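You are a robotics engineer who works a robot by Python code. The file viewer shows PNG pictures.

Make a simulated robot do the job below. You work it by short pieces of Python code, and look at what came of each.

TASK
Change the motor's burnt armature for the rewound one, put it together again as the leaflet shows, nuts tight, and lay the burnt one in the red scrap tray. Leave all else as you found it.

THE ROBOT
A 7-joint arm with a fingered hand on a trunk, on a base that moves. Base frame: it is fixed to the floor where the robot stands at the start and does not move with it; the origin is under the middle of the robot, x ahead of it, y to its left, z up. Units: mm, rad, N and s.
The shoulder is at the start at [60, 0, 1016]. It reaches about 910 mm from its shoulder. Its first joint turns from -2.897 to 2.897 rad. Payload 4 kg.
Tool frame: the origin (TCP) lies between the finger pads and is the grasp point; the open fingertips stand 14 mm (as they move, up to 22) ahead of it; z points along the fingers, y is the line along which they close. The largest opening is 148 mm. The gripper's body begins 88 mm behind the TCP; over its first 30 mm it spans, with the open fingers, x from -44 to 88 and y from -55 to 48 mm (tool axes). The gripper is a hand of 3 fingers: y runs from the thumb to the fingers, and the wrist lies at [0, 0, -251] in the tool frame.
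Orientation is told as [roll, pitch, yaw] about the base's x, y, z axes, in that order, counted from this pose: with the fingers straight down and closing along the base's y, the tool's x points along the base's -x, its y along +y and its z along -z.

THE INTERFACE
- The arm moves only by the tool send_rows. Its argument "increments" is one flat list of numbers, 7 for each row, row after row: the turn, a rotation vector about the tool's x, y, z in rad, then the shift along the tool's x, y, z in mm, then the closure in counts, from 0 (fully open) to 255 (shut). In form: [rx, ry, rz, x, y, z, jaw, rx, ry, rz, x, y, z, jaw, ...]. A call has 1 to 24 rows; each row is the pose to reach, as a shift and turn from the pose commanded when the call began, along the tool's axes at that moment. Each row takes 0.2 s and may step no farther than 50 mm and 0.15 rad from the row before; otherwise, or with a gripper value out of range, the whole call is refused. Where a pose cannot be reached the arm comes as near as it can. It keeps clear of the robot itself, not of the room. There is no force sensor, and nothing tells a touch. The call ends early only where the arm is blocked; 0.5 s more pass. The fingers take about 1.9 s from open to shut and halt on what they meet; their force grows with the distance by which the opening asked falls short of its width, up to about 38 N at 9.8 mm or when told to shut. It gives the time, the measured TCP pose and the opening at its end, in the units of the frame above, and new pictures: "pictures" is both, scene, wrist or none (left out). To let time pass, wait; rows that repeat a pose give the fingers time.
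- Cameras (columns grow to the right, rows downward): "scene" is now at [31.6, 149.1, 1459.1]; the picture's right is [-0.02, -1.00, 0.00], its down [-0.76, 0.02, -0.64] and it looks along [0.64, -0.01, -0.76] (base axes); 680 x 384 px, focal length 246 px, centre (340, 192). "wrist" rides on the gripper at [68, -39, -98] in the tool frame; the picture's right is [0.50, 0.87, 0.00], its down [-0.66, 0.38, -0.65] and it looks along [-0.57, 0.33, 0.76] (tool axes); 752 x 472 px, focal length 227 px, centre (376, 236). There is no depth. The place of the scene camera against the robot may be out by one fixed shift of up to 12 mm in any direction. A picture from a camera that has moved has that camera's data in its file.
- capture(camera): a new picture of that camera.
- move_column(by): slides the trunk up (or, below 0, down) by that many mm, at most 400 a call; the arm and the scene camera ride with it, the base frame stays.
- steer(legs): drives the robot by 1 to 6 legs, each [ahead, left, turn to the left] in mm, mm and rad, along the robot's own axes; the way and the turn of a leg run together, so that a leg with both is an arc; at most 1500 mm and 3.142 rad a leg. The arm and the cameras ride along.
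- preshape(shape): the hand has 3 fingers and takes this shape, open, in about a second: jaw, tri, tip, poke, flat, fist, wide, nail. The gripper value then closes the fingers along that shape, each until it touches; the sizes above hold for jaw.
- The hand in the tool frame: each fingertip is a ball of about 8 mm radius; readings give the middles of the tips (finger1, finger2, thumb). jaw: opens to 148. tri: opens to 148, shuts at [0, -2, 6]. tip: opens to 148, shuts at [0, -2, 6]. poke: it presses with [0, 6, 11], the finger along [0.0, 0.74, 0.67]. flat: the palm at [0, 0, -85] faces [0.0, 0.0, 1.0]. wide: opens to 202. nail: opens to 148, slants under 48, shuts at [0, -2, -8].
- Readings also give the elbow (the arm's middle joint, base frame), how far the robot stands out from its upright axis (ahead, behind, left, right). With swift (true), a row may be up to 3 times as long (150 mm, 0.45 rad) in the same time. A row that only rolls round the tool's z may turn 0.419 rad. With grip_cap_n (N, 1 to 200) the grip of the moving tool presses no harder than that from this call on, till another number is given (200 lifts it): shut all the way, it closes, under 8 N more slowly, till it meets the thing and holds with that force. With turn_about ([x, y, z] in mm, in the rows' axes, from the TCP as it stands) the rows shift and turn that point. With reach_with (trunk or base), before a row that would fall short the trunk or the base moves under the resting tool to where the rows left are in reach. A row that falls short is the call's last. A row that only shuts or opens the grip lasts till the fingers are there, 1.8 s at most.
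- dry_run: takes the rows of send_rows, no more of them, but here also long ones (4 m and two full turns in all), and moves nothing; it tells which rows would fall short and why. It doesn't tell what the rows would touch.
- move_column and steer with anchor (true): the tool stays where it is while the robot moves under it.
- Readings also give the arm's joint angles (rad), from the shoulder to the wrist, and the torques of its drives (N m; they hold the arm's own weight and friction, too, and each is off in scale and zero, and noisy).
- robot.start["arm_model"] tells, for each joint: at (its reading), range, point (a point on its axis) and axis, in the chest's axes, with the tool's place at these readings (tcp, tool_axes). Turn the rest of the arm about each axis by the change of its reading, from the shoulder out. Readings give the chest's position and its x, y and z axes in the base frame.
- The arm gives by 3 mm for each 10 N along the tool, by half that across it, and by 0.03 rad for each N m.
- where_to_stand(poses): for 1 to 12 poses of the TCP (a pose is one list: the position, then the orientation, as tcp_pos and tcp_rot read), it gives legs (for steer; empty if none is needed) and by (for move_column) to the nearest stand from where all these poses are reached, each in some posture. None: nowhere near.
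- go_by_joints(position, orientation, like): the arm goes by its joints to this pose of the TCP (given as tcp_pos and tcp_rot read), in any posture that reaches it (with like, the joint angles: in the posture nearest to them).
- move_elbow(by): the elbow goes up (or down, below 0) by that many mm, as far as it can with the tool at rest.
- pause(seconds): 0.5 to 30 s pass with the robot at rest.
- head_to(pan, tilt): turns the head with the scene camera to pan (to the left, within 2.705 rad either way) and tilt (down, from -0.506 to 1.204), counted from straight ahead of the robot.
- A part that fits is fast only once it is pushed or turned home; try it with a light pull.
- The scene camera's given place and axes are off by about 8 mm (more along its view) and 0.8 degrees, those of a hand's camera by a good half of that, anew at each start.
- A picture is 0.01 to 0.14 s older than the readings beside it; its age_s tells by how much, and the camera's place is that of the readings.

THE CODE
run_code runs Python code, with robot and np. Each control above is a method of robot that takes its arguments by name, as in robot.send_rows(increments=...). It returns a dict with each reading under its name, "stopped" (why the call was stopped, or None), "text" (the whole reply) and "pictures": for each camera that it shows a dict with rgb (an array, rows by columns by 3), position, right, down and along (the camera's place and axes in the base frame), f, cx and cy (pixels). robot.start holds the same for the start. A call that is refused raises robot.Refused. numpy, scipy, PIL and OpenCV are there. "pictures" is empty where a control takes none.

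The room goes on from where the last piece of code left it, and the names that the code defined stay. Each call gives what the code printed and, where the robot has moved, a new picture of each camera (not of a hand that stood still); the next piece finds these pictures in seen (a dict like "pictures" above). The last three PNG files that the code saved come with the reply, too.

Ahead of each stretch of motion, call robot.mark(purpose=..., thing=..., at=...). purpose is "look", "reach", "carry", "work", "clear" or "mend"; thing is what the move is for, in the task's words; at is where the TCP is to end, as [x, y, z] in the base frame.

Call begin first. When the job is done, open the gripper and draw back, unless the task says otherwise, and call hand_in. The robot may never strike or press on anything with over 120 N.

Request:
begin()

```text
The code runs in /workdir/runs/start0.
clock: 0.0
tcp_pos: [331.6, -118.4, 1036.5]
tcp_rot: [0.001, 0.001, 0.001]
grip_width: 148.0
shape: jaw
fingertips: [[71.2, 40.9, 5.6], [-70.2, 40.6, 5.9], [0.0, -82.0, 6.4]]
joint angles: [0.037, -0.183, -0.326, 2.059, -0.061, 1.257, -1.909]
joint torques: [0.17, -4.26, 0.63, -6.78, -0.06, 0.04, -0.02]
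elbow: [30.7, -11.7, 1352.9]
trunk travel left (down, up): [-451.0, 139.0]
robot x, y, heading: [2.7, -0.4, 0.002]
stands out: [415.0, 285.0, 329.0, 261.0]
chest position: [0.8, 0.0, 1014.6]
chest axes: [[1.0, 0.0, 0.0], [0.0, 1.0, 0.0], [0.0, 0.0, 1.0]]
head pan, tilt: [-0.021, 0.869]
at 0 s; pictures: scene, wrist
```

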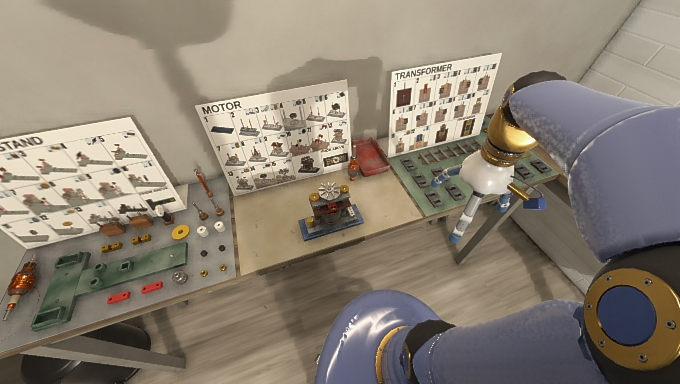

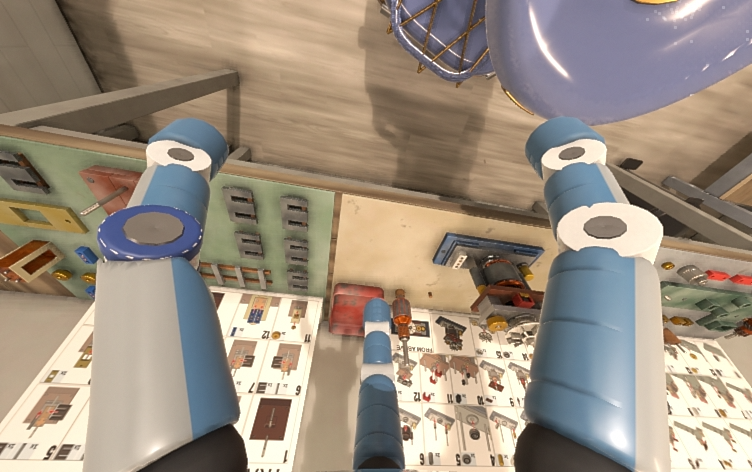

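```python
from PIL import Image
import cv2, json
print(robot.start.keys())
for k,v in robot.start.items():
    if k not in('pictures','text'): print(k,v)
for c,p in robot.start['pictures'].items():
    print(c,{k:(v if k!='rgb' else v.shape) for k,v in p.items()})
def crop(p,x0,y0,x1,y1,s,name):
    im=p['rgb'] if isinstance(p,dict) else p
    a=cv2.resize(np.ascontiguousarray(im[y0:y1,x0:x1]),None,fx=s,fy=s,interpolation=cv2.INTER_CUBIC)
    Image.fromarray(a).save(name)
S0=robot.start['pictures']['scene'];W0=robot.start['pictures']['wrist']
crop(S0,190,70,430,280,5,'a.png')
crop(W0,320,200,580,472,4,'b.png')
```

```text
dict_keys(['stopped', 'text', 'clock', 'tcp_pos', 'tcp_rot', 'grip_width', 'shape', 'fingertips', 'joint angles', 'joint torques', 'elbow', 'trunk travel left (down, up)', 'robot x, y, heading', 'stands out', 'chest position', 'chest axes', 'head pan, tilt', 'pictures', 'arm_model'])
stopped None
clock 0.0
tcp_pos [331.6, -118.4, 1036.5]
tcp_rot [0.001, 0.001, 0.001]
grip_width 148.0
shape jaw
fingertips [[71.2, 40.9, 5.6], [-70.2, 40.6, 5.9], [0.0, -82.0, 6.4]]
joint angles [0.037, -0.183, -0.326, 2.059, -0.061, 1.257, -1.909]
joint torques [0.17, -4.26, 0.63, -6.78, -0.06, 0.04, -0.02]
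elbow [30.7, -11.7, 1352.9]
trunk travel left (down, up) [-451.0, 139.0]
robot x, y, heading [2.7, -0.4, 0.002]
stands out [415.0, 285.0, 329.0, 261.0]
chest position [0.8, 0.0, 1014.6]
chest axes [[1.0, 0.0, 0.0], [0.0, 1.0, 0.0], [0.0, 0.0, 1.0]]
head pan, tilt [-0.021, 0.869]
arm_model {'at': [0.037, -0.18326, -0.32568, 2.06001, -0.06144, 1.25611, -1.90922], 'range': [[-2.86234, 2.86234], [-1.46608, 2.05949], [-2.56563, 2.56563], [0.03491, 2.56563], [-2.86234, 2.86234], [-2.00713, 2.00713], [-3.00197, 3.00197]], 'point': [[60.0, 0.0, -161.7], [60.0, 0.0, 0.2], [41.6, 0.6, 99.5], [32.2, -10.7, 337.5], [135.0, -49.3, 340.1], [332.2, -118.7, 272.0], [332.2, -118.7, 202.0]], 'axis': [[0.0, 0.0, -1.0], [0.037, 0.9993, 0.0], [-0.1822, 0.0067, 0.9832], [0.3494, 0.9352, 0.0584], [0.8969, -0.3158, -0.3096], [0.3321, 0.9433, 0.0], [0.0, 0.0, -1.0]], 'slides': [False, False, False, False, False, False, False], 'tcp': [332.2, -118.7, 21.3], 'tool_axes': [[-1.0, 0.0, 0.0], [0.0, 1.0, 0.0], [0.0, 0.0, -1.0]]}
scene {'position': array([  31.6,  149.1, 1459.1]), 'right': array([-0.0205, -0.9998,  0.    ]), 'down': array([-0.7641,  0.0156, -0.6449]), 'along': array([ 0.6448, -0.0133, -0.7643]), 'f': 246.1, 'cx': 340.0, 'cy': 192.0, 'age_s': 0.035, 'rgb': (384, 680, 3)}
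wrist {'position': array([ 263.2, -156.8, 1133.5]), 'right': array([-4.997e-01,  8.661e-01,  8.000e-04]), 'down': array([0.6562, 0.378 , 0.6531]), 'along': array([ 0.5654,  0.3269, -0.7573]), 'f': 227.3, 'cx': 376.0, 'cy': 236.0, 'age_s': 0.049, 'rgb': (472, 752, 3)}
at 0 s; pictures: a.png, b.png
```

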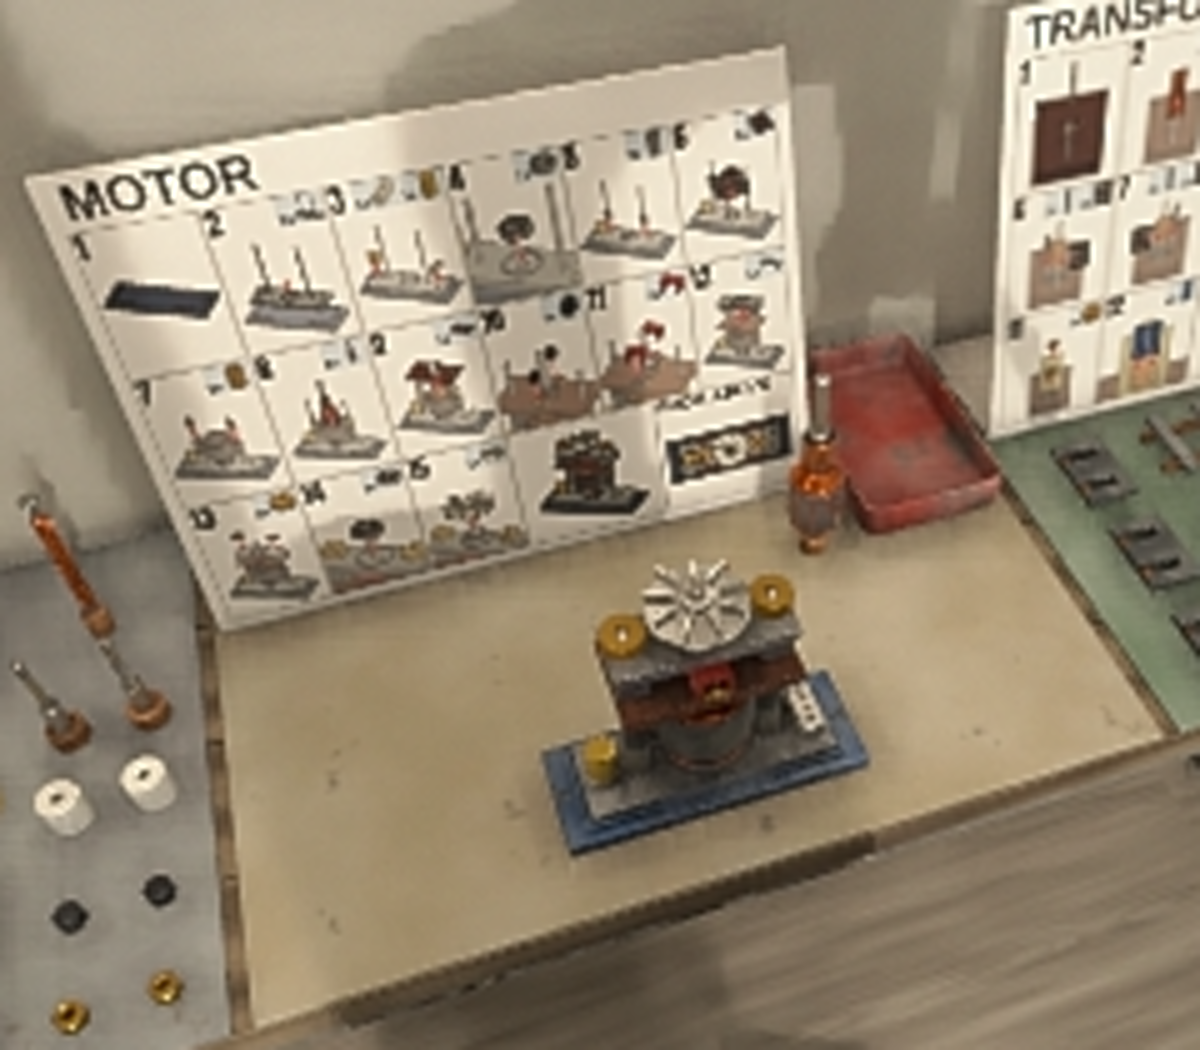

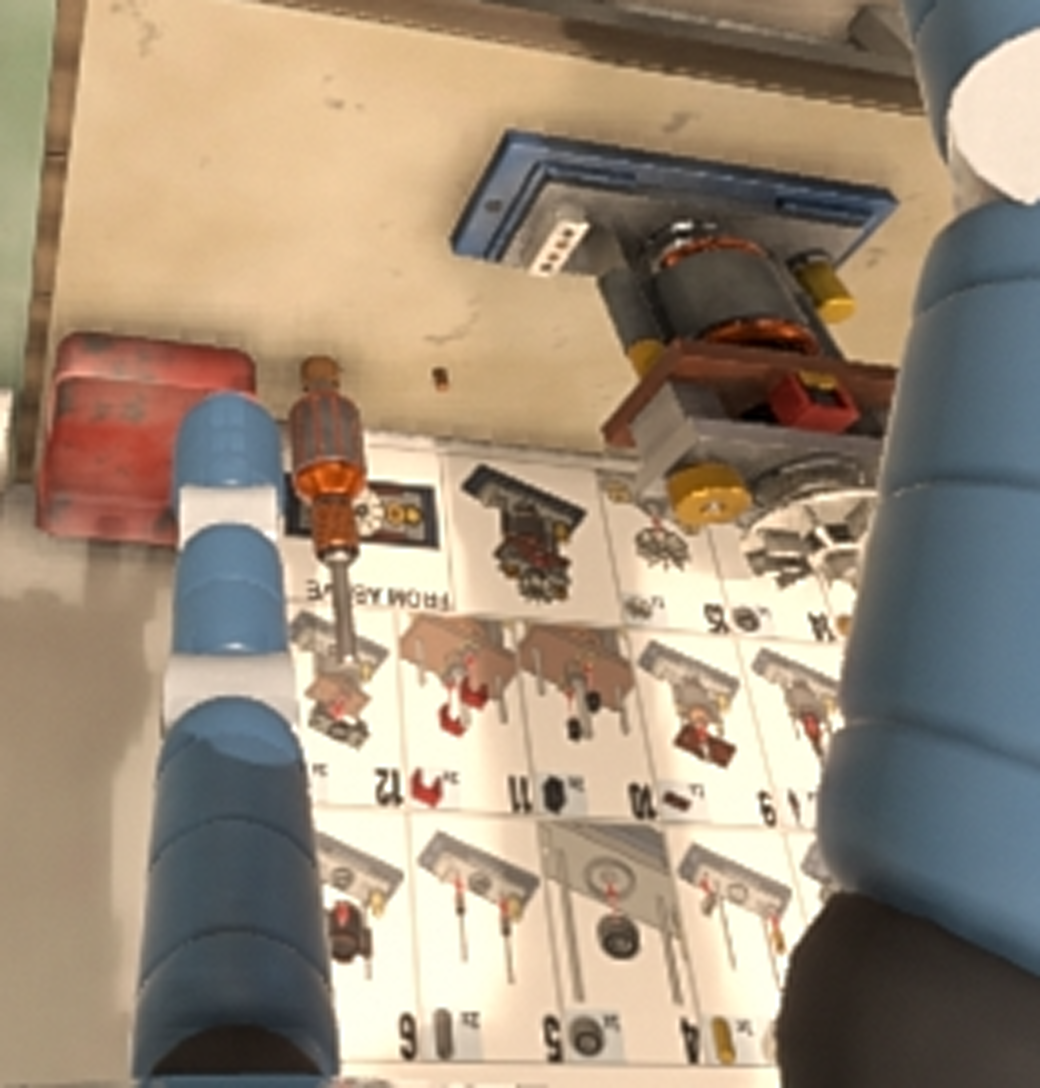

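```python
from scipy.spatial.transform import Rotation as Ro
np.set_printoptions(precision=2,suppress=True)
def ray(p,u,v):
    d=np.array(p['along'])+np.array(p['right'])*(u-p['cx'])/p['f']+np.array(p['down'])*(v-p['cy'])/p['f']
    return np.array(p['position'],float),d/np.linalg.norm(d)
def onz(p,u,v,z):
    o,d=ray(p,u,v); return o+d*(z-o[2])/d[2]
def proj(p,X):
    d=np.array(X,float)-p['position']; z=d@p['along']
    return np.stack([p['cx']+p['f']*(d@p['right'])/z,p['cy']+p['f']*(d@p['down'])/z],-1)
def tri(*obs):
    A=np.zeros((3,3));b=np.zeros(3)
    for p,u,v in obs:
        o,d=ray(p,u,v);M=np.eye(3)-np.outer(d,d);A+=M;b+=M@o
    X=np.linalg.solve(A,b)
    return X,[np.round(proj(p,X)-[u,v],1) for p,u,v in obs]
sa=lambda x,y:(S0,190+x/5-.4,70+y/5-.4)
wb=lambda x,y:(W0,320+x/4-.4,200+y/4-.4)
for n,a,b in [('base FR',(868,762),(510,133)),('base FL',(572,850),(897,195)),('nutR',(772,593),(714,507)),('arm top',(823,378),(347,660)),('arm bot',(812,545),(320,365)),('mat corner',(1170,735),(85,-20)),('spot',(767,823),(678,122)),('cap',(600,752),(835,305))]:
    print(n,*tri(sa(*a),wb(*b)))
```

```text
base FR [423.39  71.54 843.81] [array([0.4, 2.7]), array([-1.7,  4.5])]
base FL [364.03 240.08 849.31] [array([0.6, 3.4]), array([-2.1,  4.9])]
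nutR [437.63 130.99 984.71] [array([-0.1,  2. ]), array([-1.5,  3.5])]
arm top [604.61  96.81 986.64] [array([-0.6,  1.7]), array([-1.6,  2.9])]
arm bot [605.47  96.97 837.85] [array([-0.3,  2.1]), array([-1.6,  3. ])]
mat corner [ 446.11 -113.84  837.62] [array([0.3, 1.8]), array([-1.1,  3.5])]
spot [385.23 131.67 840.61] [array([0.6, 2.9]), array([-1.8,  4.6])]
cap [404.8  224.36 886.96] [array([0.3, 2.9]), array([-1.8,  4.3])]
at 0 s; pictures: none, as the robot has not moved
```

```python
print('BL',onz(S0,*sa(222,630)[1:],838),'BR?',onz(S0,*sa(790,497)[1:],838))
for n,a,b in [('n12',(700,278),(390,785)),('n10',(492,322),(643,797)),('n6',(682,138),(408,1036)),('n4',(457,180),(692,1040)),('n15',(420,468),(693,618)),('trayFR',(998,480),(62,345)),('trayFL',(868,513),(250,358))]:
    print(n,*tri(sa(*a),wb(*b)))
for n,q in [('matFL',(255,1030)),('matFR',(1170,735)),('matBL',(195,560)),('trayBL',(812,358)),('trayBR',(908,338))]:
    print(n,onz(S0,*sa(*q)[1:],838))
AM=robot.start['arm_model']
R0=np.diag([-1.,1,-1])
def rotm(rpy): return Ro.from_euler('xyz',rpy).as_matrix()@R0
def rpy_of(R): return Ro.from_matrix(R@R0.T).as_euler('xyz')
def fk(q,chest):
    T=np.eye(4)
    pts=[]
    for i in range(7):
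        a=np.array(AM['axis'][i]);p=np.array(AM['point'][i])
        pts.append((T@np.r_[p,1])[:3]+chest)
        R=Ro.from_rotvec(a/np.linalg.norm(a)*(q[i]-AM['at'][i])).as_matrix()
        M=np.eye(4);M[:3,:3]=R;M[:3,3]=p-R@p
        T=T@M
    return (T@np.r_[AM['tcp'],1])[:3]+chest,T[:3,:3]@np.array(AM['tool_axes']).T,np.array(pts)
print(fk(robot.start['joint angles'],np.array(robot.start['chest position'])))
Rt=rotm(robot.start['tcp_rot'])
print(Rt.T@(W0['position']-robot.start['tcp_pos']),Rt.T@W0['right'],Rt.T@W0['down'],Rt.T@W0['along'])
import inspect
print([m for m in dir(robot) if not m.startswith('_')])
crop(W0,0,0,752,472,2,'a.png')
```

```text
BL [547.32 484.29 838.  ] BR? [662.89 108.84 838.  ]
n12 [ 677.03  169.92 1007.03] [array([-0.6,  1.7]), array([-1.5,  2.8])]
n10 [ 632.83  292.76 1007.29] [array([-0.5,  2.2]), array([-1.4,  3.3])]
n6 [ 693.27  177.67 1091.54] [array([-0.7,  1.5]), array([-1.4,  2.9])]
n4 [ 649.4   300.38 1091.5 ] [array([-0.6,  1.9]), array([-1.2,  3.2])]
n15 [605.79 348.61 918.38] [array([-0.2,  1.4]), array([-0.8,  1.8])]
trayFR [656.63 -36.29 843.88] [array([-0.7,  2.9]), array([-2.8,  4.3])]
trayFL [621.62  58.4  843.55] [array([-0.5,  3.8]), array([-2.8,  5.6])]
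matFL [280.15 399.1  838.  ]
matFR [ 452.37 -114.23  838.  ]
matBL [610.   518.71 838.  ]
trayBL [820.33  84.87 838.  ]
trayBR [844.47   5.48 838.  ]
(array([ 333.08, -118.74, 1036.14]), array([[-1.,  0., -0.],
       [ 0.,  1.,  0.],
       [ 0.,  0., -1.]]), array([[  60.8 ,    0.  ,  852.9 ],
       [  60.8 ,    0.  , 1014.8 ],
       [  42.43,    0.6 , 1114.1 ],
       [  33.08,  -10.71, 1352.11],
       [ 135.87,  -49.35, 1354.79],
       [ 333.09, -118.84, 1286.84],
       [ 333.09, -118.82, 1216.84]]))
[ 68.54 -38.23 -96.97] [0.5  0.87 0.  ] [-0.66  0.38 -0.65] [-0.57  0.33  0.76]
['Refused', 'start']
at 0 s; pictures: a.png
```

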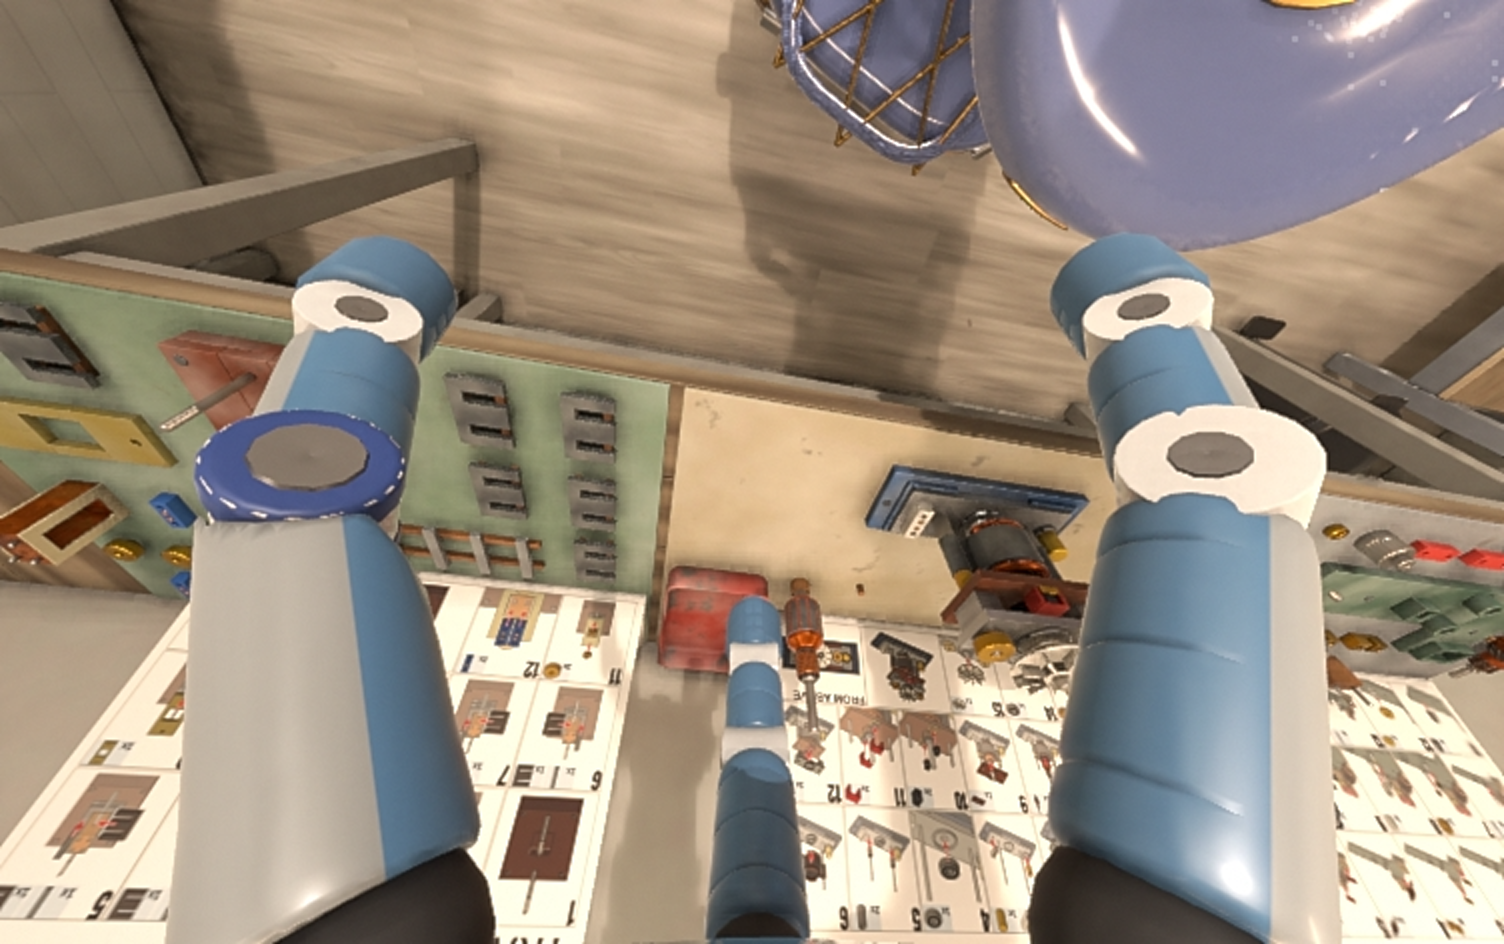

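```python
from scipy.spatial.transform import Slerp
import pickle
CMD={'p':np.array(robot.start['tcp_pos'],float),'R':rotm([0,0,0]),'j':0}
LAST=robot.start
LOG=[]
def keep(r,cam='wrist'):
    p=dict(r['pictures'][cam]);p['tp']=np.array(LAST['tcp_pos'],float);p['tr']=np.array(LAST['tcp_rot'],float)
    p['cp']=CMD['p'].copy();p['cR']=CMD['R'].copy();p['tips']=np.array(LAST['fingertips']);p['cam']=cam
    LOG.append(p);return p
keep(robot.start)
def yawR(y): return rotm([0,0,y])
def show(r):
    print('t',r['clock'],'pos',r['tcp_pos'],'rot',r['tcp_rot'],'w',r['grip_width'],'stop',r['stopped'],'\n cmd',CMD['p'],np.round(rpy_of(CMD['R']),3).tolist(),CMD['j'],'tips',r['fingertips'],'\n q',r['joint angles'],'tau',r['joint torques'])
def mkrows(poses):
    out=[]
    for p,R,j in poses:
        out+=list(Ro.from_matrix(CMD['R'].T@R).as_rotvec())+list(CMD['R'].T@(np.array(p)-CMD['p']))+[float(np.clip(round(j),0,255))]
    return [float(x) for x in out]
def send(poses,pic='wrist',quiet=False,**kw):
    global LAST
    for i in range(0,len(poses),24):
        ch=poses[i:i+24];last=i+24>=len(poses)
        a=dict(increments=mkrows(ch),**kw)
        if last and pic: a['pictures']=pic
        r=robot.send_rows(**a);LAST=r
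        CMD['p']=np.array(ch[-1][0],float);CMD['R']=ch[-1][1].copy();CMD['j']=ch[-1][2]
        if r['stopped']:
            print('STOPPED',r['text']);show(r);raise RuntimeError('stopped')
    if not quiet: show(r)
    if pic in('wrist','both'): keep(r);print(' pic',len(LOG)-1)
    return r
def plan(wps,v=36.,w=0.125,blend=18.,start=None,vend=None,acc=11.):
    """wps: (p,R or yaw or None,jaw or None[,vmax]); returns eased rows"""
    st=start or (CMD['p'],CMD['R'],CMD['j'])
    P=[np.array(st[0],float)];Rs=[st[1]];J=[st[2]];V=[]
    for wp in wps:
        P.append(np.array(wp[0],float))
        R=wp[1] if len(wp)>1 else None
        Rs.append(Rs[-1] if R is None else (yawR(R) if np.isscalar(R) else R))
        J.append(J[-1] if len(wp)<3 or wp[2] is None else wp[2])
        V.append(wp[3] if len(wp)>3 else v)
    L=[max(np.linalg.norm(P[i+1]-P[i]),np.linalg.norm(Ro.from_matrix(Rs[i].T@Rs[i+1]).as_rotvec())*V[i]/w,abs(J[i+1]-J[i])*V[i]/26.,1e-3) for i in range(len(V))]
    S=np.r_[0,np.cumsum(L)];P=np.array(P)
    n=max(int(S[-1]/0.1),20);s=np.linspace(0,S[-1],n+1);ds=s[1]
    vm=np.array(V,float)[np.clip(np.searchsorted(S,s)-1,0,len(V)-1)]
    vm[0]=min(2.,vm[0]);vm[-1]=min(1.5,vm[-1])
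    for i in range(1,n+1): vm[i]=min(vm[i],np.sqrt(vm[i-1]**2+2*acc*ds))
    for i in range(n-1,-1,-1): vm[i]=min(vm[i],np.sqrt(vm[i+1]**2+2*acc*ds))
    t=np.r_[0,np.cumsum(ds/(0.5*(vm[1:]+vm[:-1])))]
    N=max(int(np.ceil(t[-1])),1);ss=np.interp(np.linspace(0,t[-1],N+1)[1:],t,s)
    sl=Slerp(S,Ro.from_matrix(np.array(Rs)))
    pos=lambda x:np.array([np.interp(x,S,P[:,k]) for k in range(3)])
    out=[]
    for x in ss:
        p=pos(x)
        for i in range(1,len(S)-1):
            b=min(blend,L[i-1]*.45,L[i]*.45)
            if abs(x-S[i])<b:
                u=(x-S[i]+b)/(2*b);p=(1-u)**2*pos(S[i]-b)+2*u*(1-u)*P[i]+u*u*pos(S[i]+b)
        out.append((p,sl(min(x,S[-1])).as_matrix(),float(np.interp(x,S,J))))
    return out
def go(*wps,pic='wrist',v=36.,w=0.125,blend=18.,**kw):
    return send(plan(wps,v=v,w=w,blend=blend),pic=pic,**kw)
def view(p,name='a.png',box=None,s=2,rot=False):
    im=p['rgb']
    if box: im=im[box[1]:box[3],box[0]:box[2]]
    a=cv2.resize(np.ascontiguousarray(im),None,fx=s,fy=s,interpolation=cv2.INTER_CUBIC)
    if rot: a=a[::-1,::-1]
    Image.fromarray(np.ascontiguousarray(a)).save(name)
pl=plan([((385,105,1068),0.0,0)])
print(len(pl));print(robot.dry_run(increments=mkrows(pl))['text'])
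robot.mark(purpose='reach',thing='fan of the motor',at=[385,105,1068])
r=send(pl,pic='both')
view(LOG[-1],'a.png',rot=True)
```

```text
10
every row is in reach
fingertips at the last pose, as now bent (base frame): [[315.0, 146.0, 1063.0], [457.0, 146.0, 1063.0], [386.0, 23.0, 1063.0]]
t 2.4 pos [385.7, 104.2, 1069.4] rot [-0.001, 0.003, 0.001] w 148.0 stop None 
 cmd [ 385.  105. 1068.] [0.0, 0.0, 0.0] 0.0 tips [[71.2, 40.9, 5.6], [-70.2, 40.6, 5.9], [0.0, -82.0, 6.4]] 
 q [-0.223, -0.054, 0.084, 1.841, 0.003, 1.356, -1.264] tau [0.26, -7.09, -0.34, -6.41, 0.03, -0.04, -0.05]
 pic 1
at 2 s; pictures: scene, wrist, a.png
```

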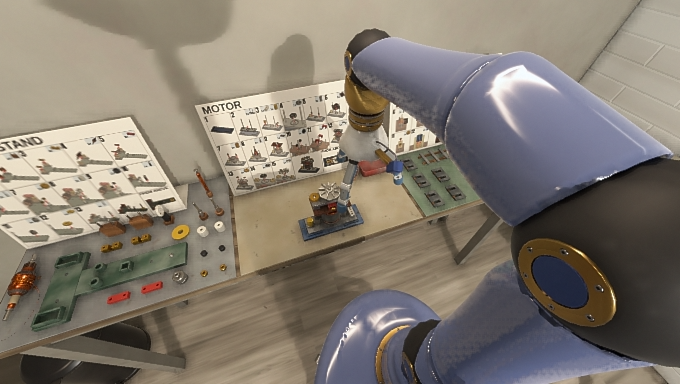

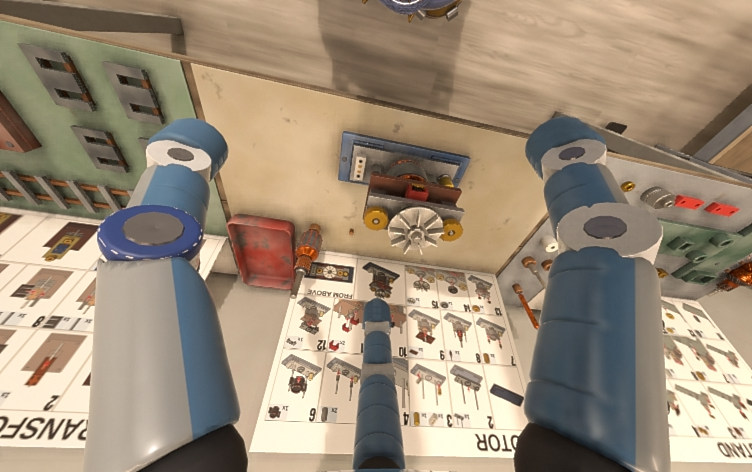

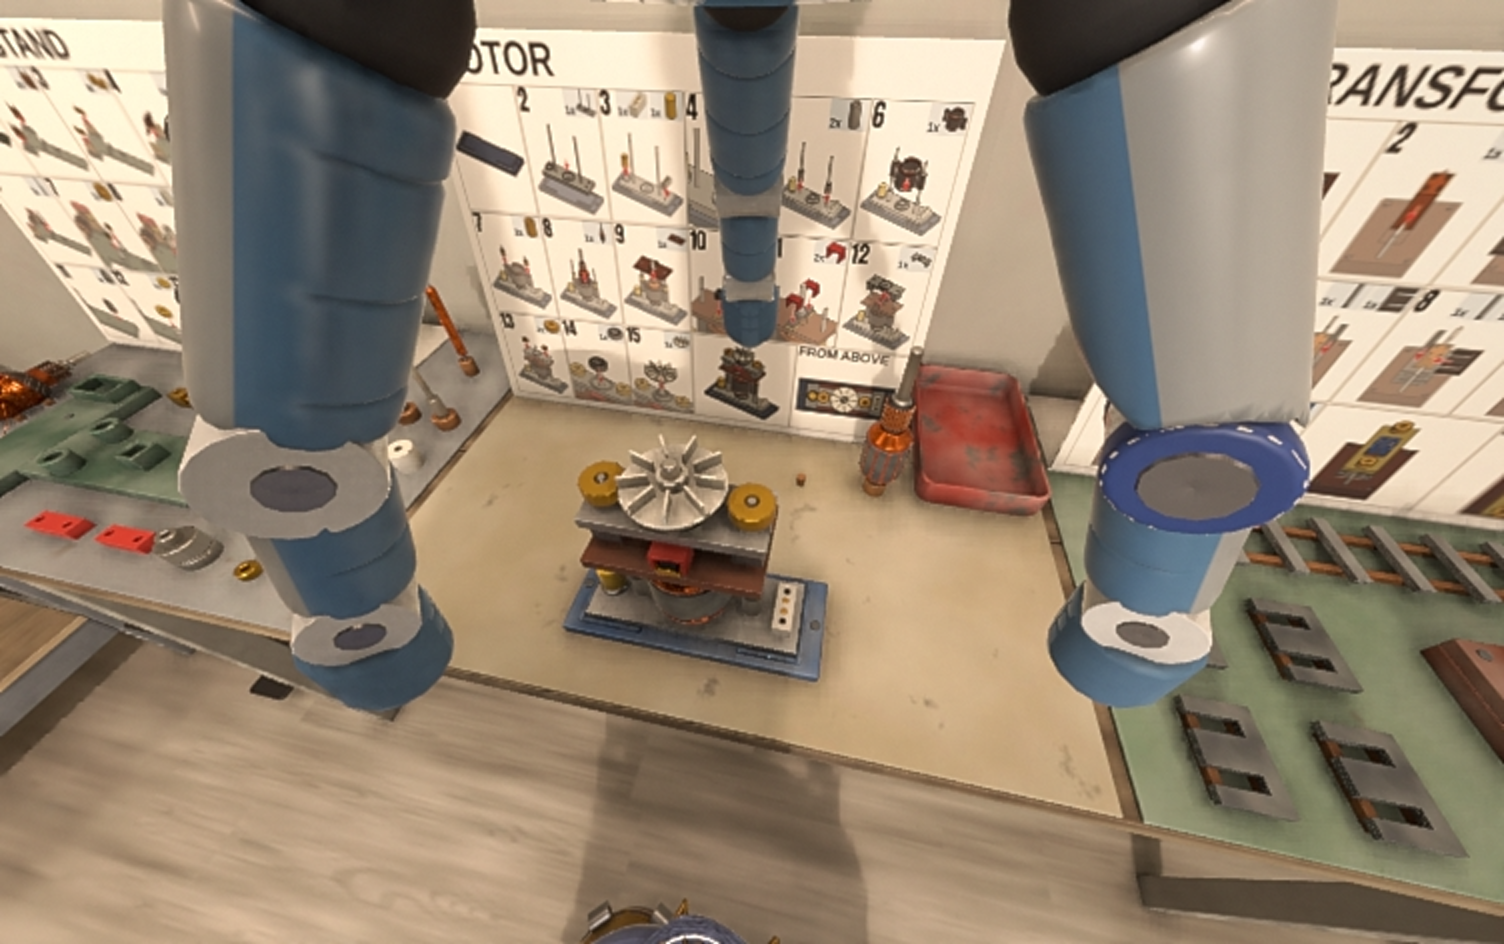

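```python
view(LOG[1],'a.png',(330,120,480,265),7,rot=True)
view(LOG[1],'b.png',(270,255,520,435),6,rot=True)
view(LOG[1],'c.png',(220,205,365,305),8,rot=True)
```

```text
at 2 s; pictures: a.png, b.png, c.png
```

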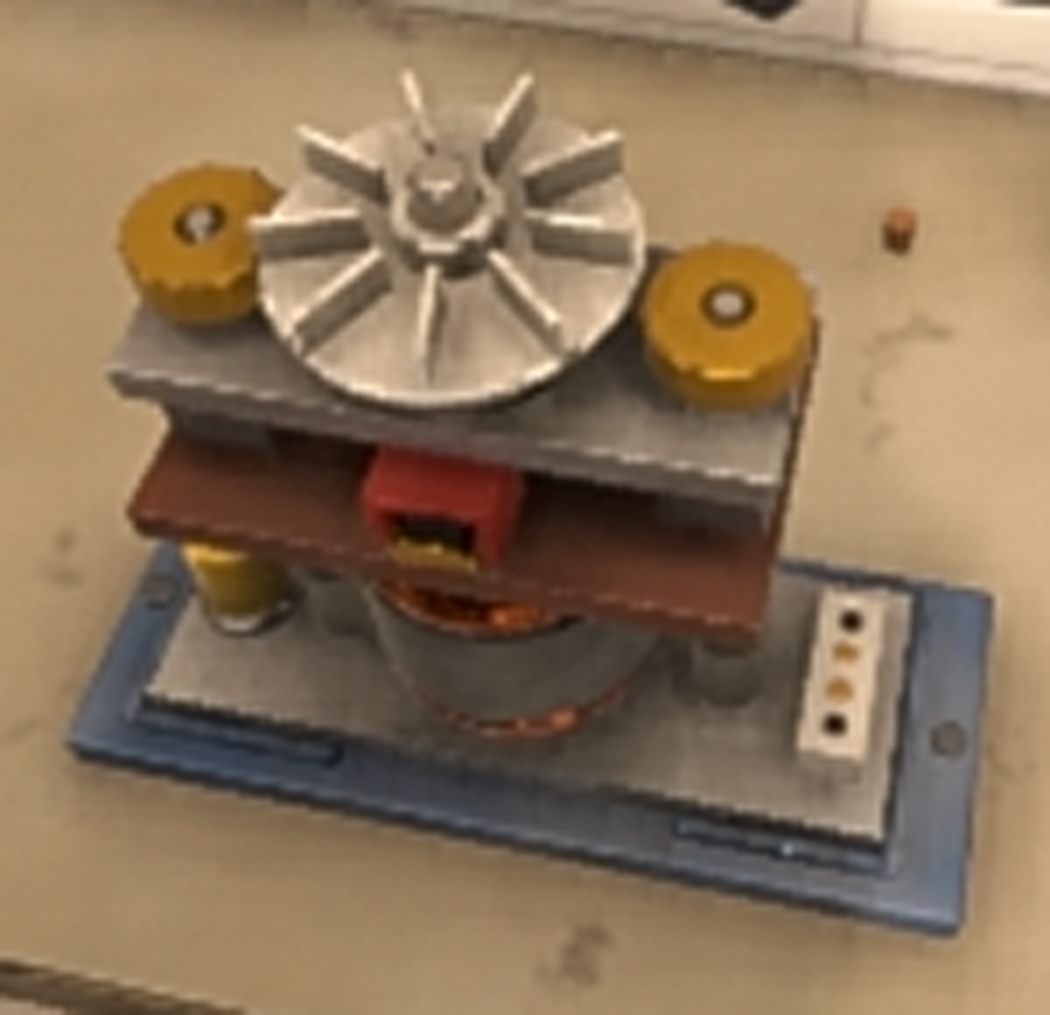

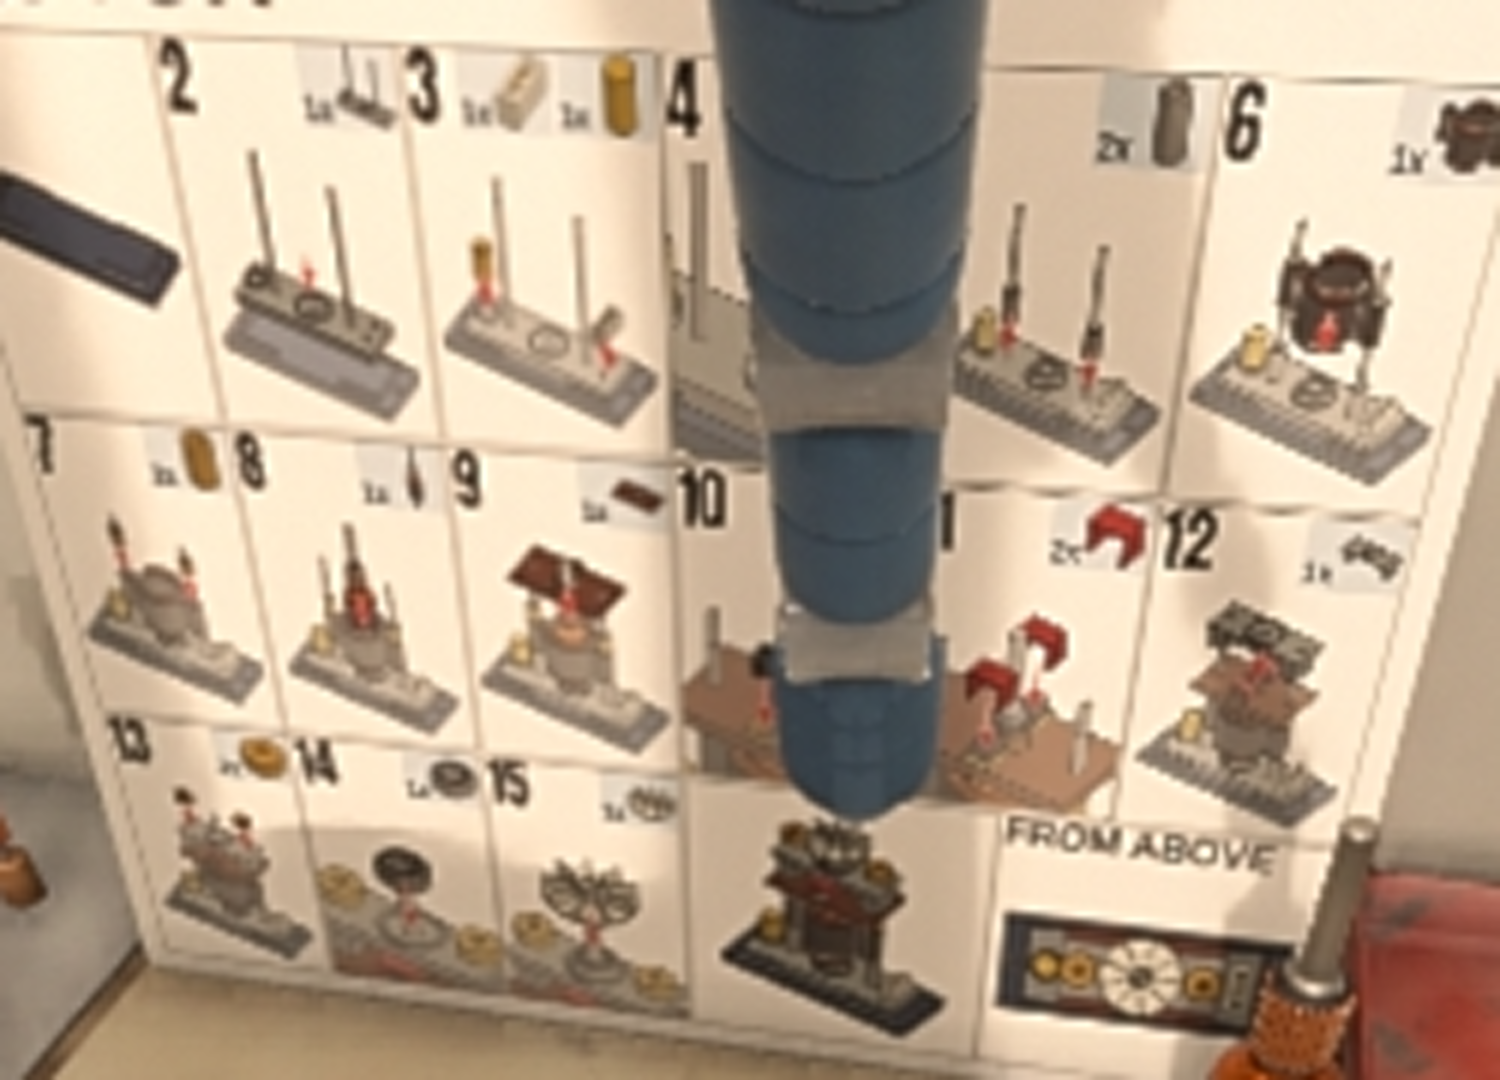

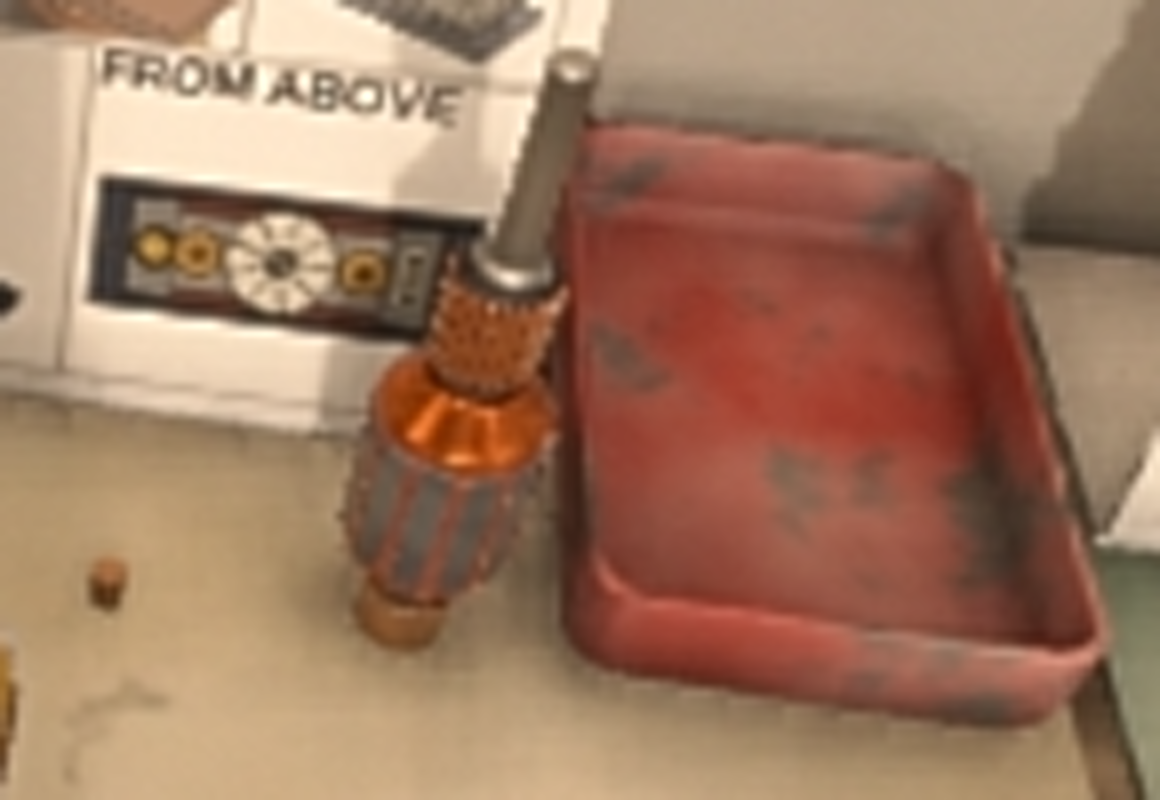

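```python
robot.mark(purpose='reach',thing='fan of the motor',at=[425,168,1040])
r=go(((425,168,1040),-0.55,0),pic='both')
view(LOG[-1],'a.png',rot=True)
```

```text
t 4.4 pos [426.6, 168.6, 1040.5] rot [0.003, -0.001, -0.547] w 148.0 stop None 
 cmd [ 425.  168. 1040.] [0.0, 0.0, -0.55] 0.0 tips [[71.2, 40.9, 5.6], [-70.2, 40.6, 5.9], [0.0, -82.0, 6.4]] 
 q [-0.304, 0.134, 0.141, 1.714, -0.019, 1.292, -0.574] tau [0.47, -9.52, 0.13, -6.57, 0.05, 0.0, -0.04]
 pic 2
at 4 s; pictures: scene, wrist, a.png
```

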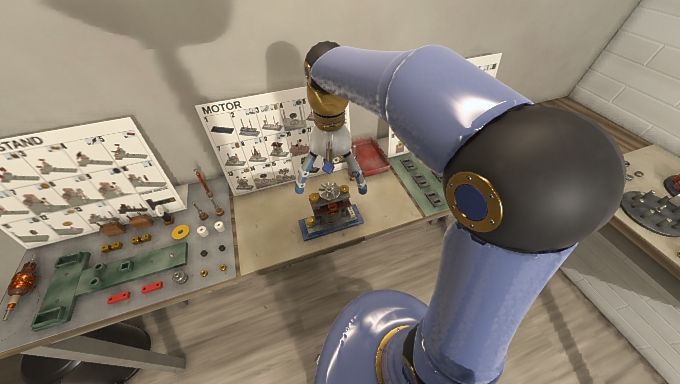

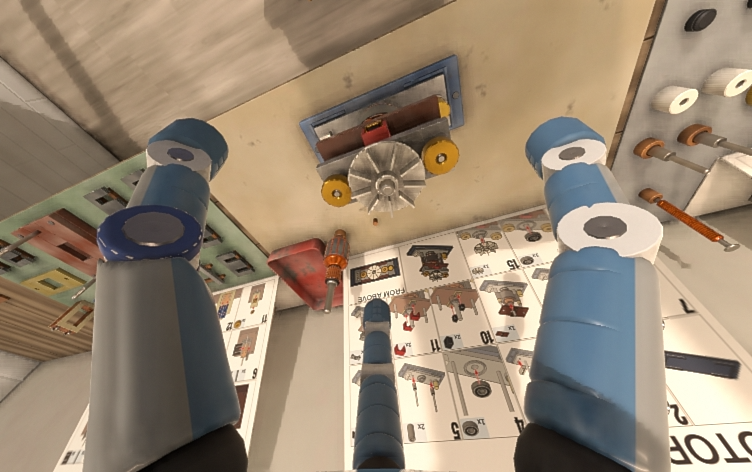

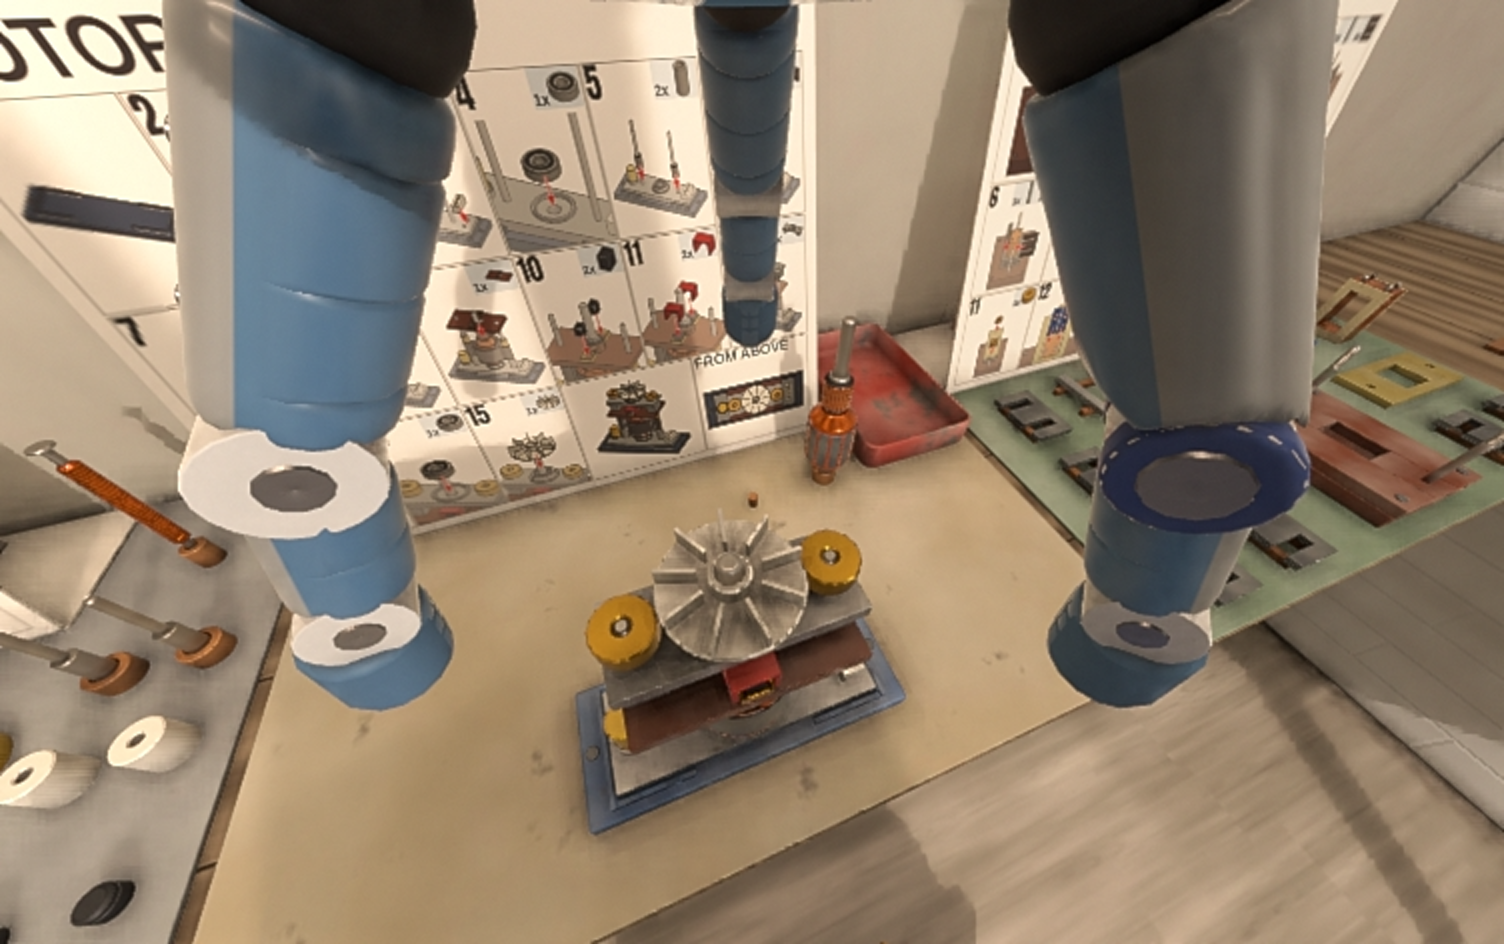

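```python
def zoom(p,box,s,name,marks=None,grid=10):
    """unrotated crop with pixel ticks"""
    x0,y0,x1,y1=box
    a=cv2.resize(np.ascontiguousarray(p['rgb'][y0:y1,x0:x1]),None,fx=s,fy=s,interpolation=cv2.INTER_CUBIC)
    for x in range(-(-x0//grid)*grid,x1,grid):
        X=int((x-x0+.5)*s);cv2.line(a,(X,0),(X,8),(0,255,0),1);cv2.putText(a,str(x),(X-12,20),0,0.4,(0,255,0),1)
    for y in range(-(-y0//grid)*grid,y1,grid):
        Y=int((y-y0+.5)*s);cv2.line(a,(0,Y),(8,Y),(0,255,0),1);cv2.putText(a,str(y),(10,Y+4),0,0.4,(0,255,0),1)
    if marks is not None:
        for m in marks:
            m=np.atleast_2d(m);pts=np.round((m-[x0,y0]+.5)*s*16).astype(np.int32)
            if len(m)==1: cv2.circle(a,tuple(int(t) for t in pts[0]),32,(0,255,255),-1,cv2.LINE_AA,4)
            else: cv2.polylines(a,[pts],False,(0,255,255),1,cv2.LINE_AA,4)
    Image.fromarray(a).save(name)
zoom(LOG[2],(295,50,475,230),6,'a.png')
view(LOG[2],'b.png',(345,205,550,355),7,rot=True)
```

```text
at 4 s; pictures: a.png, b.png
```

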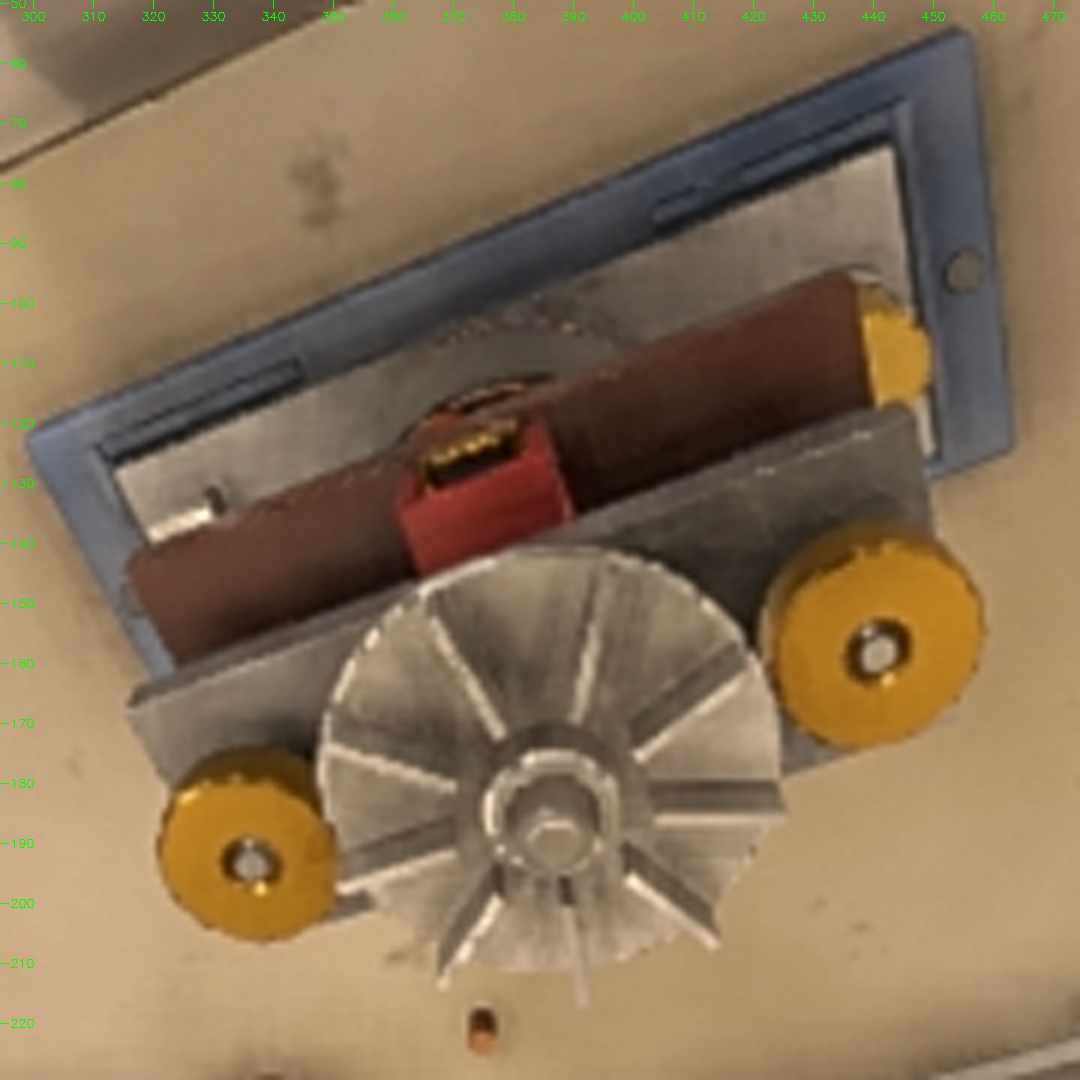

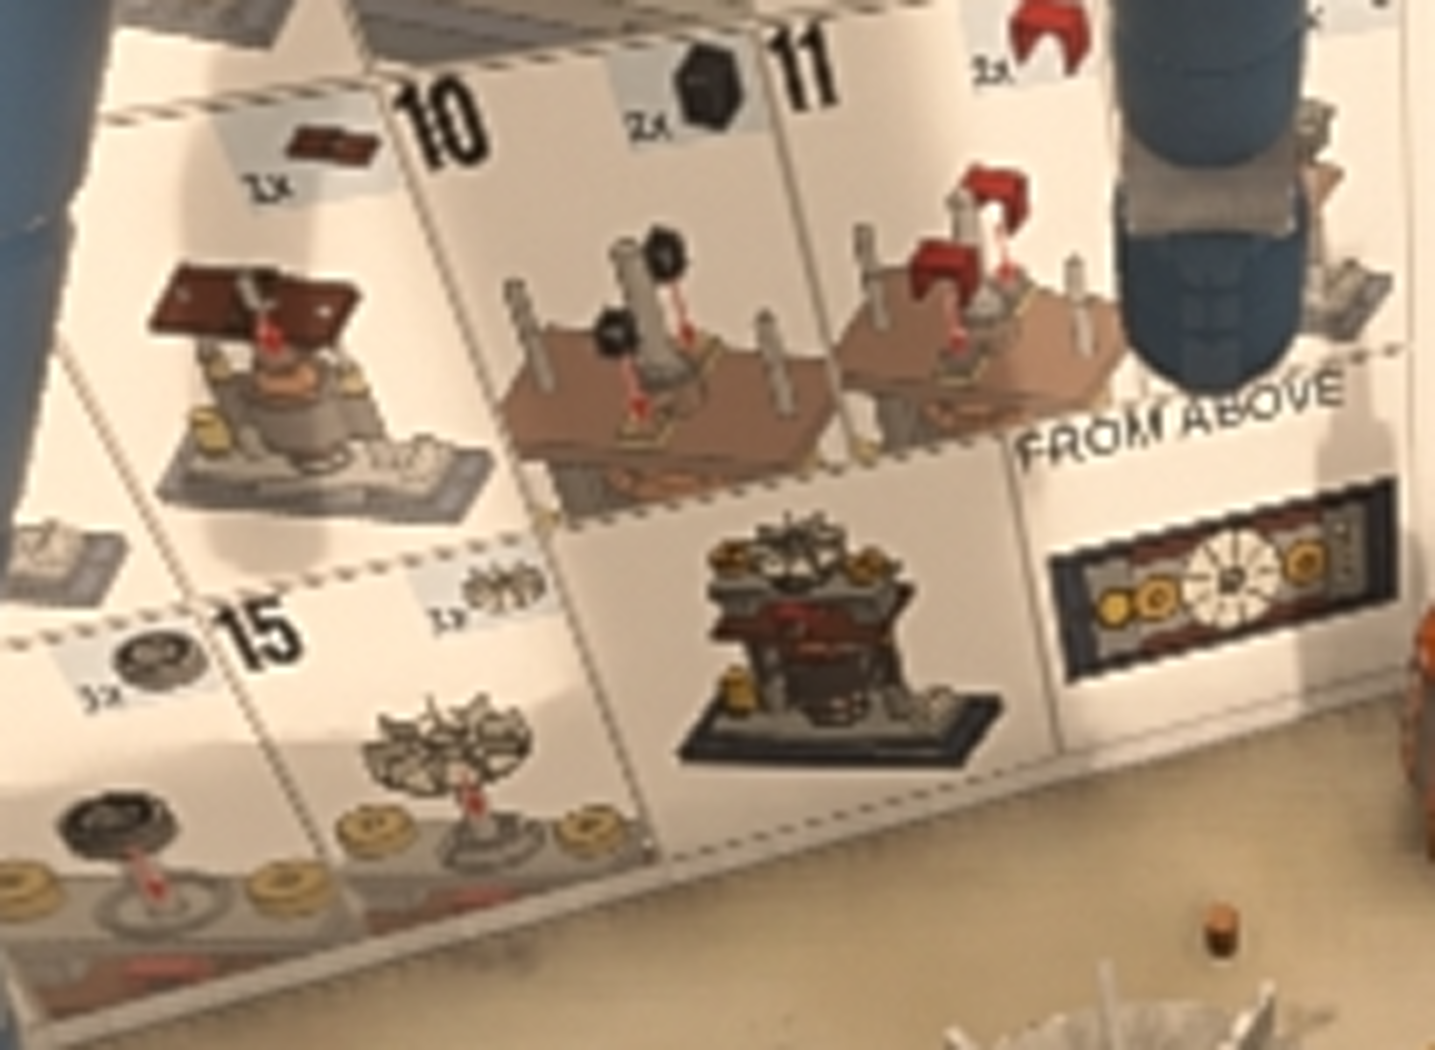

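```python
from scipy.optimize import least_squares
from scipy.sparse import lil_matrix
# nominal camera in tool frame
ts=[];Rs=[]
for p in LOG:
    Rt=rotm(p['tr']);ts.append(Rt.T@(p['position']-p['tp']));Rs.append(Rt.T@np.array([p['right'],p['down'],p['along']]).T)
    print(ts[-1],np.round(Rs[-1].T,4).tolist())
CT0=np.mean(ts,0);CR0=Ro.from_matrix(np.array(Rs)).mean().as_matrix()
CAL={'t':CT0.copy(),'R':CR0.copy(),'f':227.3,'k':0.}
def cam(p,cal=None,d=None):
    cal=cal or CAL
    d=p.get('d',np.zeros(6)) if d is None else d
    Rt=Ro.from_rotvec(d[3:]).as_matrix()@rotm(p['tr']);Rc=Rt@cal['R']
    return dict(position=p['tp']+d[:3]+Rt@cal['t'],right=Rc[:,0],down=Rc[:,1],along=Rc[:,2],f=cal['f'],cx=375.5,cy=235.5,rgb=p['rgb'])
def rect(c,O,ex,ey,w,h,s):
    xs,ys=np.meshgrid(np.arange(int(w*s))/s,np.arange(int(h*s))/s)
    X=O+xs[...,None]*ex+ys[...,None]*ey
    uv=proj(c,X).astype(np.float32)
    uv[((X-c['position'])@c['along'])<5]=-1
    return cv2.remap(c['rgb'],uv[...,0],uv[...,1],cv2.INTER_CUBIC),uv
U=np.array([np.cos(.31),np.sin(.31),0]);V=np.array([-U[1],U[0],0]);Z=np.array([0,0,1.])
BL=np.array([547.3,484.3,838]);ex=np.array([662.9,108.8,838])-BL;ex/=np.linalg.norm(ex)
up=np.array([649.4,300.4,1091.5])-BL;up-=ex*(up@ex);up/=np.linalg.norm(up)
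ims=[rect(cam(p),BL+up*310-ex*10,ex,-up,420,330,1.6)[0] for p in LOG]
Image.fromarray(np.vstack([np.hstack(ims[:2]),np.hstack([ims[2],ims[2]*0])])).save('a.png')
M0=np.array([425,168,838.])
ims=[rect(cam(p),M0+U*260+V*400,-V,-U,850,380,1.)[0] for p in LOG]
Image.fromarray(np.vstack(ims)).save('b.png')
```

```text
[ 68.54 -38.23 -96.97] [[0.4988, 0.8666, 0.0006], [-0.6559, 0.378, -0.6534], [-0.5665, 0.3256, 0.7571]]
[ 70.23 -37.23 -97.85] [[0.4987, 0.8668, 0.0032], [-0.654, 0.3789, -0.6548], [-0.5687, 0.3244, 0.7558]]
[ 70.11 -39.19 -97.79] [[0.4997, 0.8662, -0.0011], [-0.6554, 0.3773, -0.6543], [-0.5663, 0.3276, 0.7563]]
at 4 s; pictures: a.png, b.png
```

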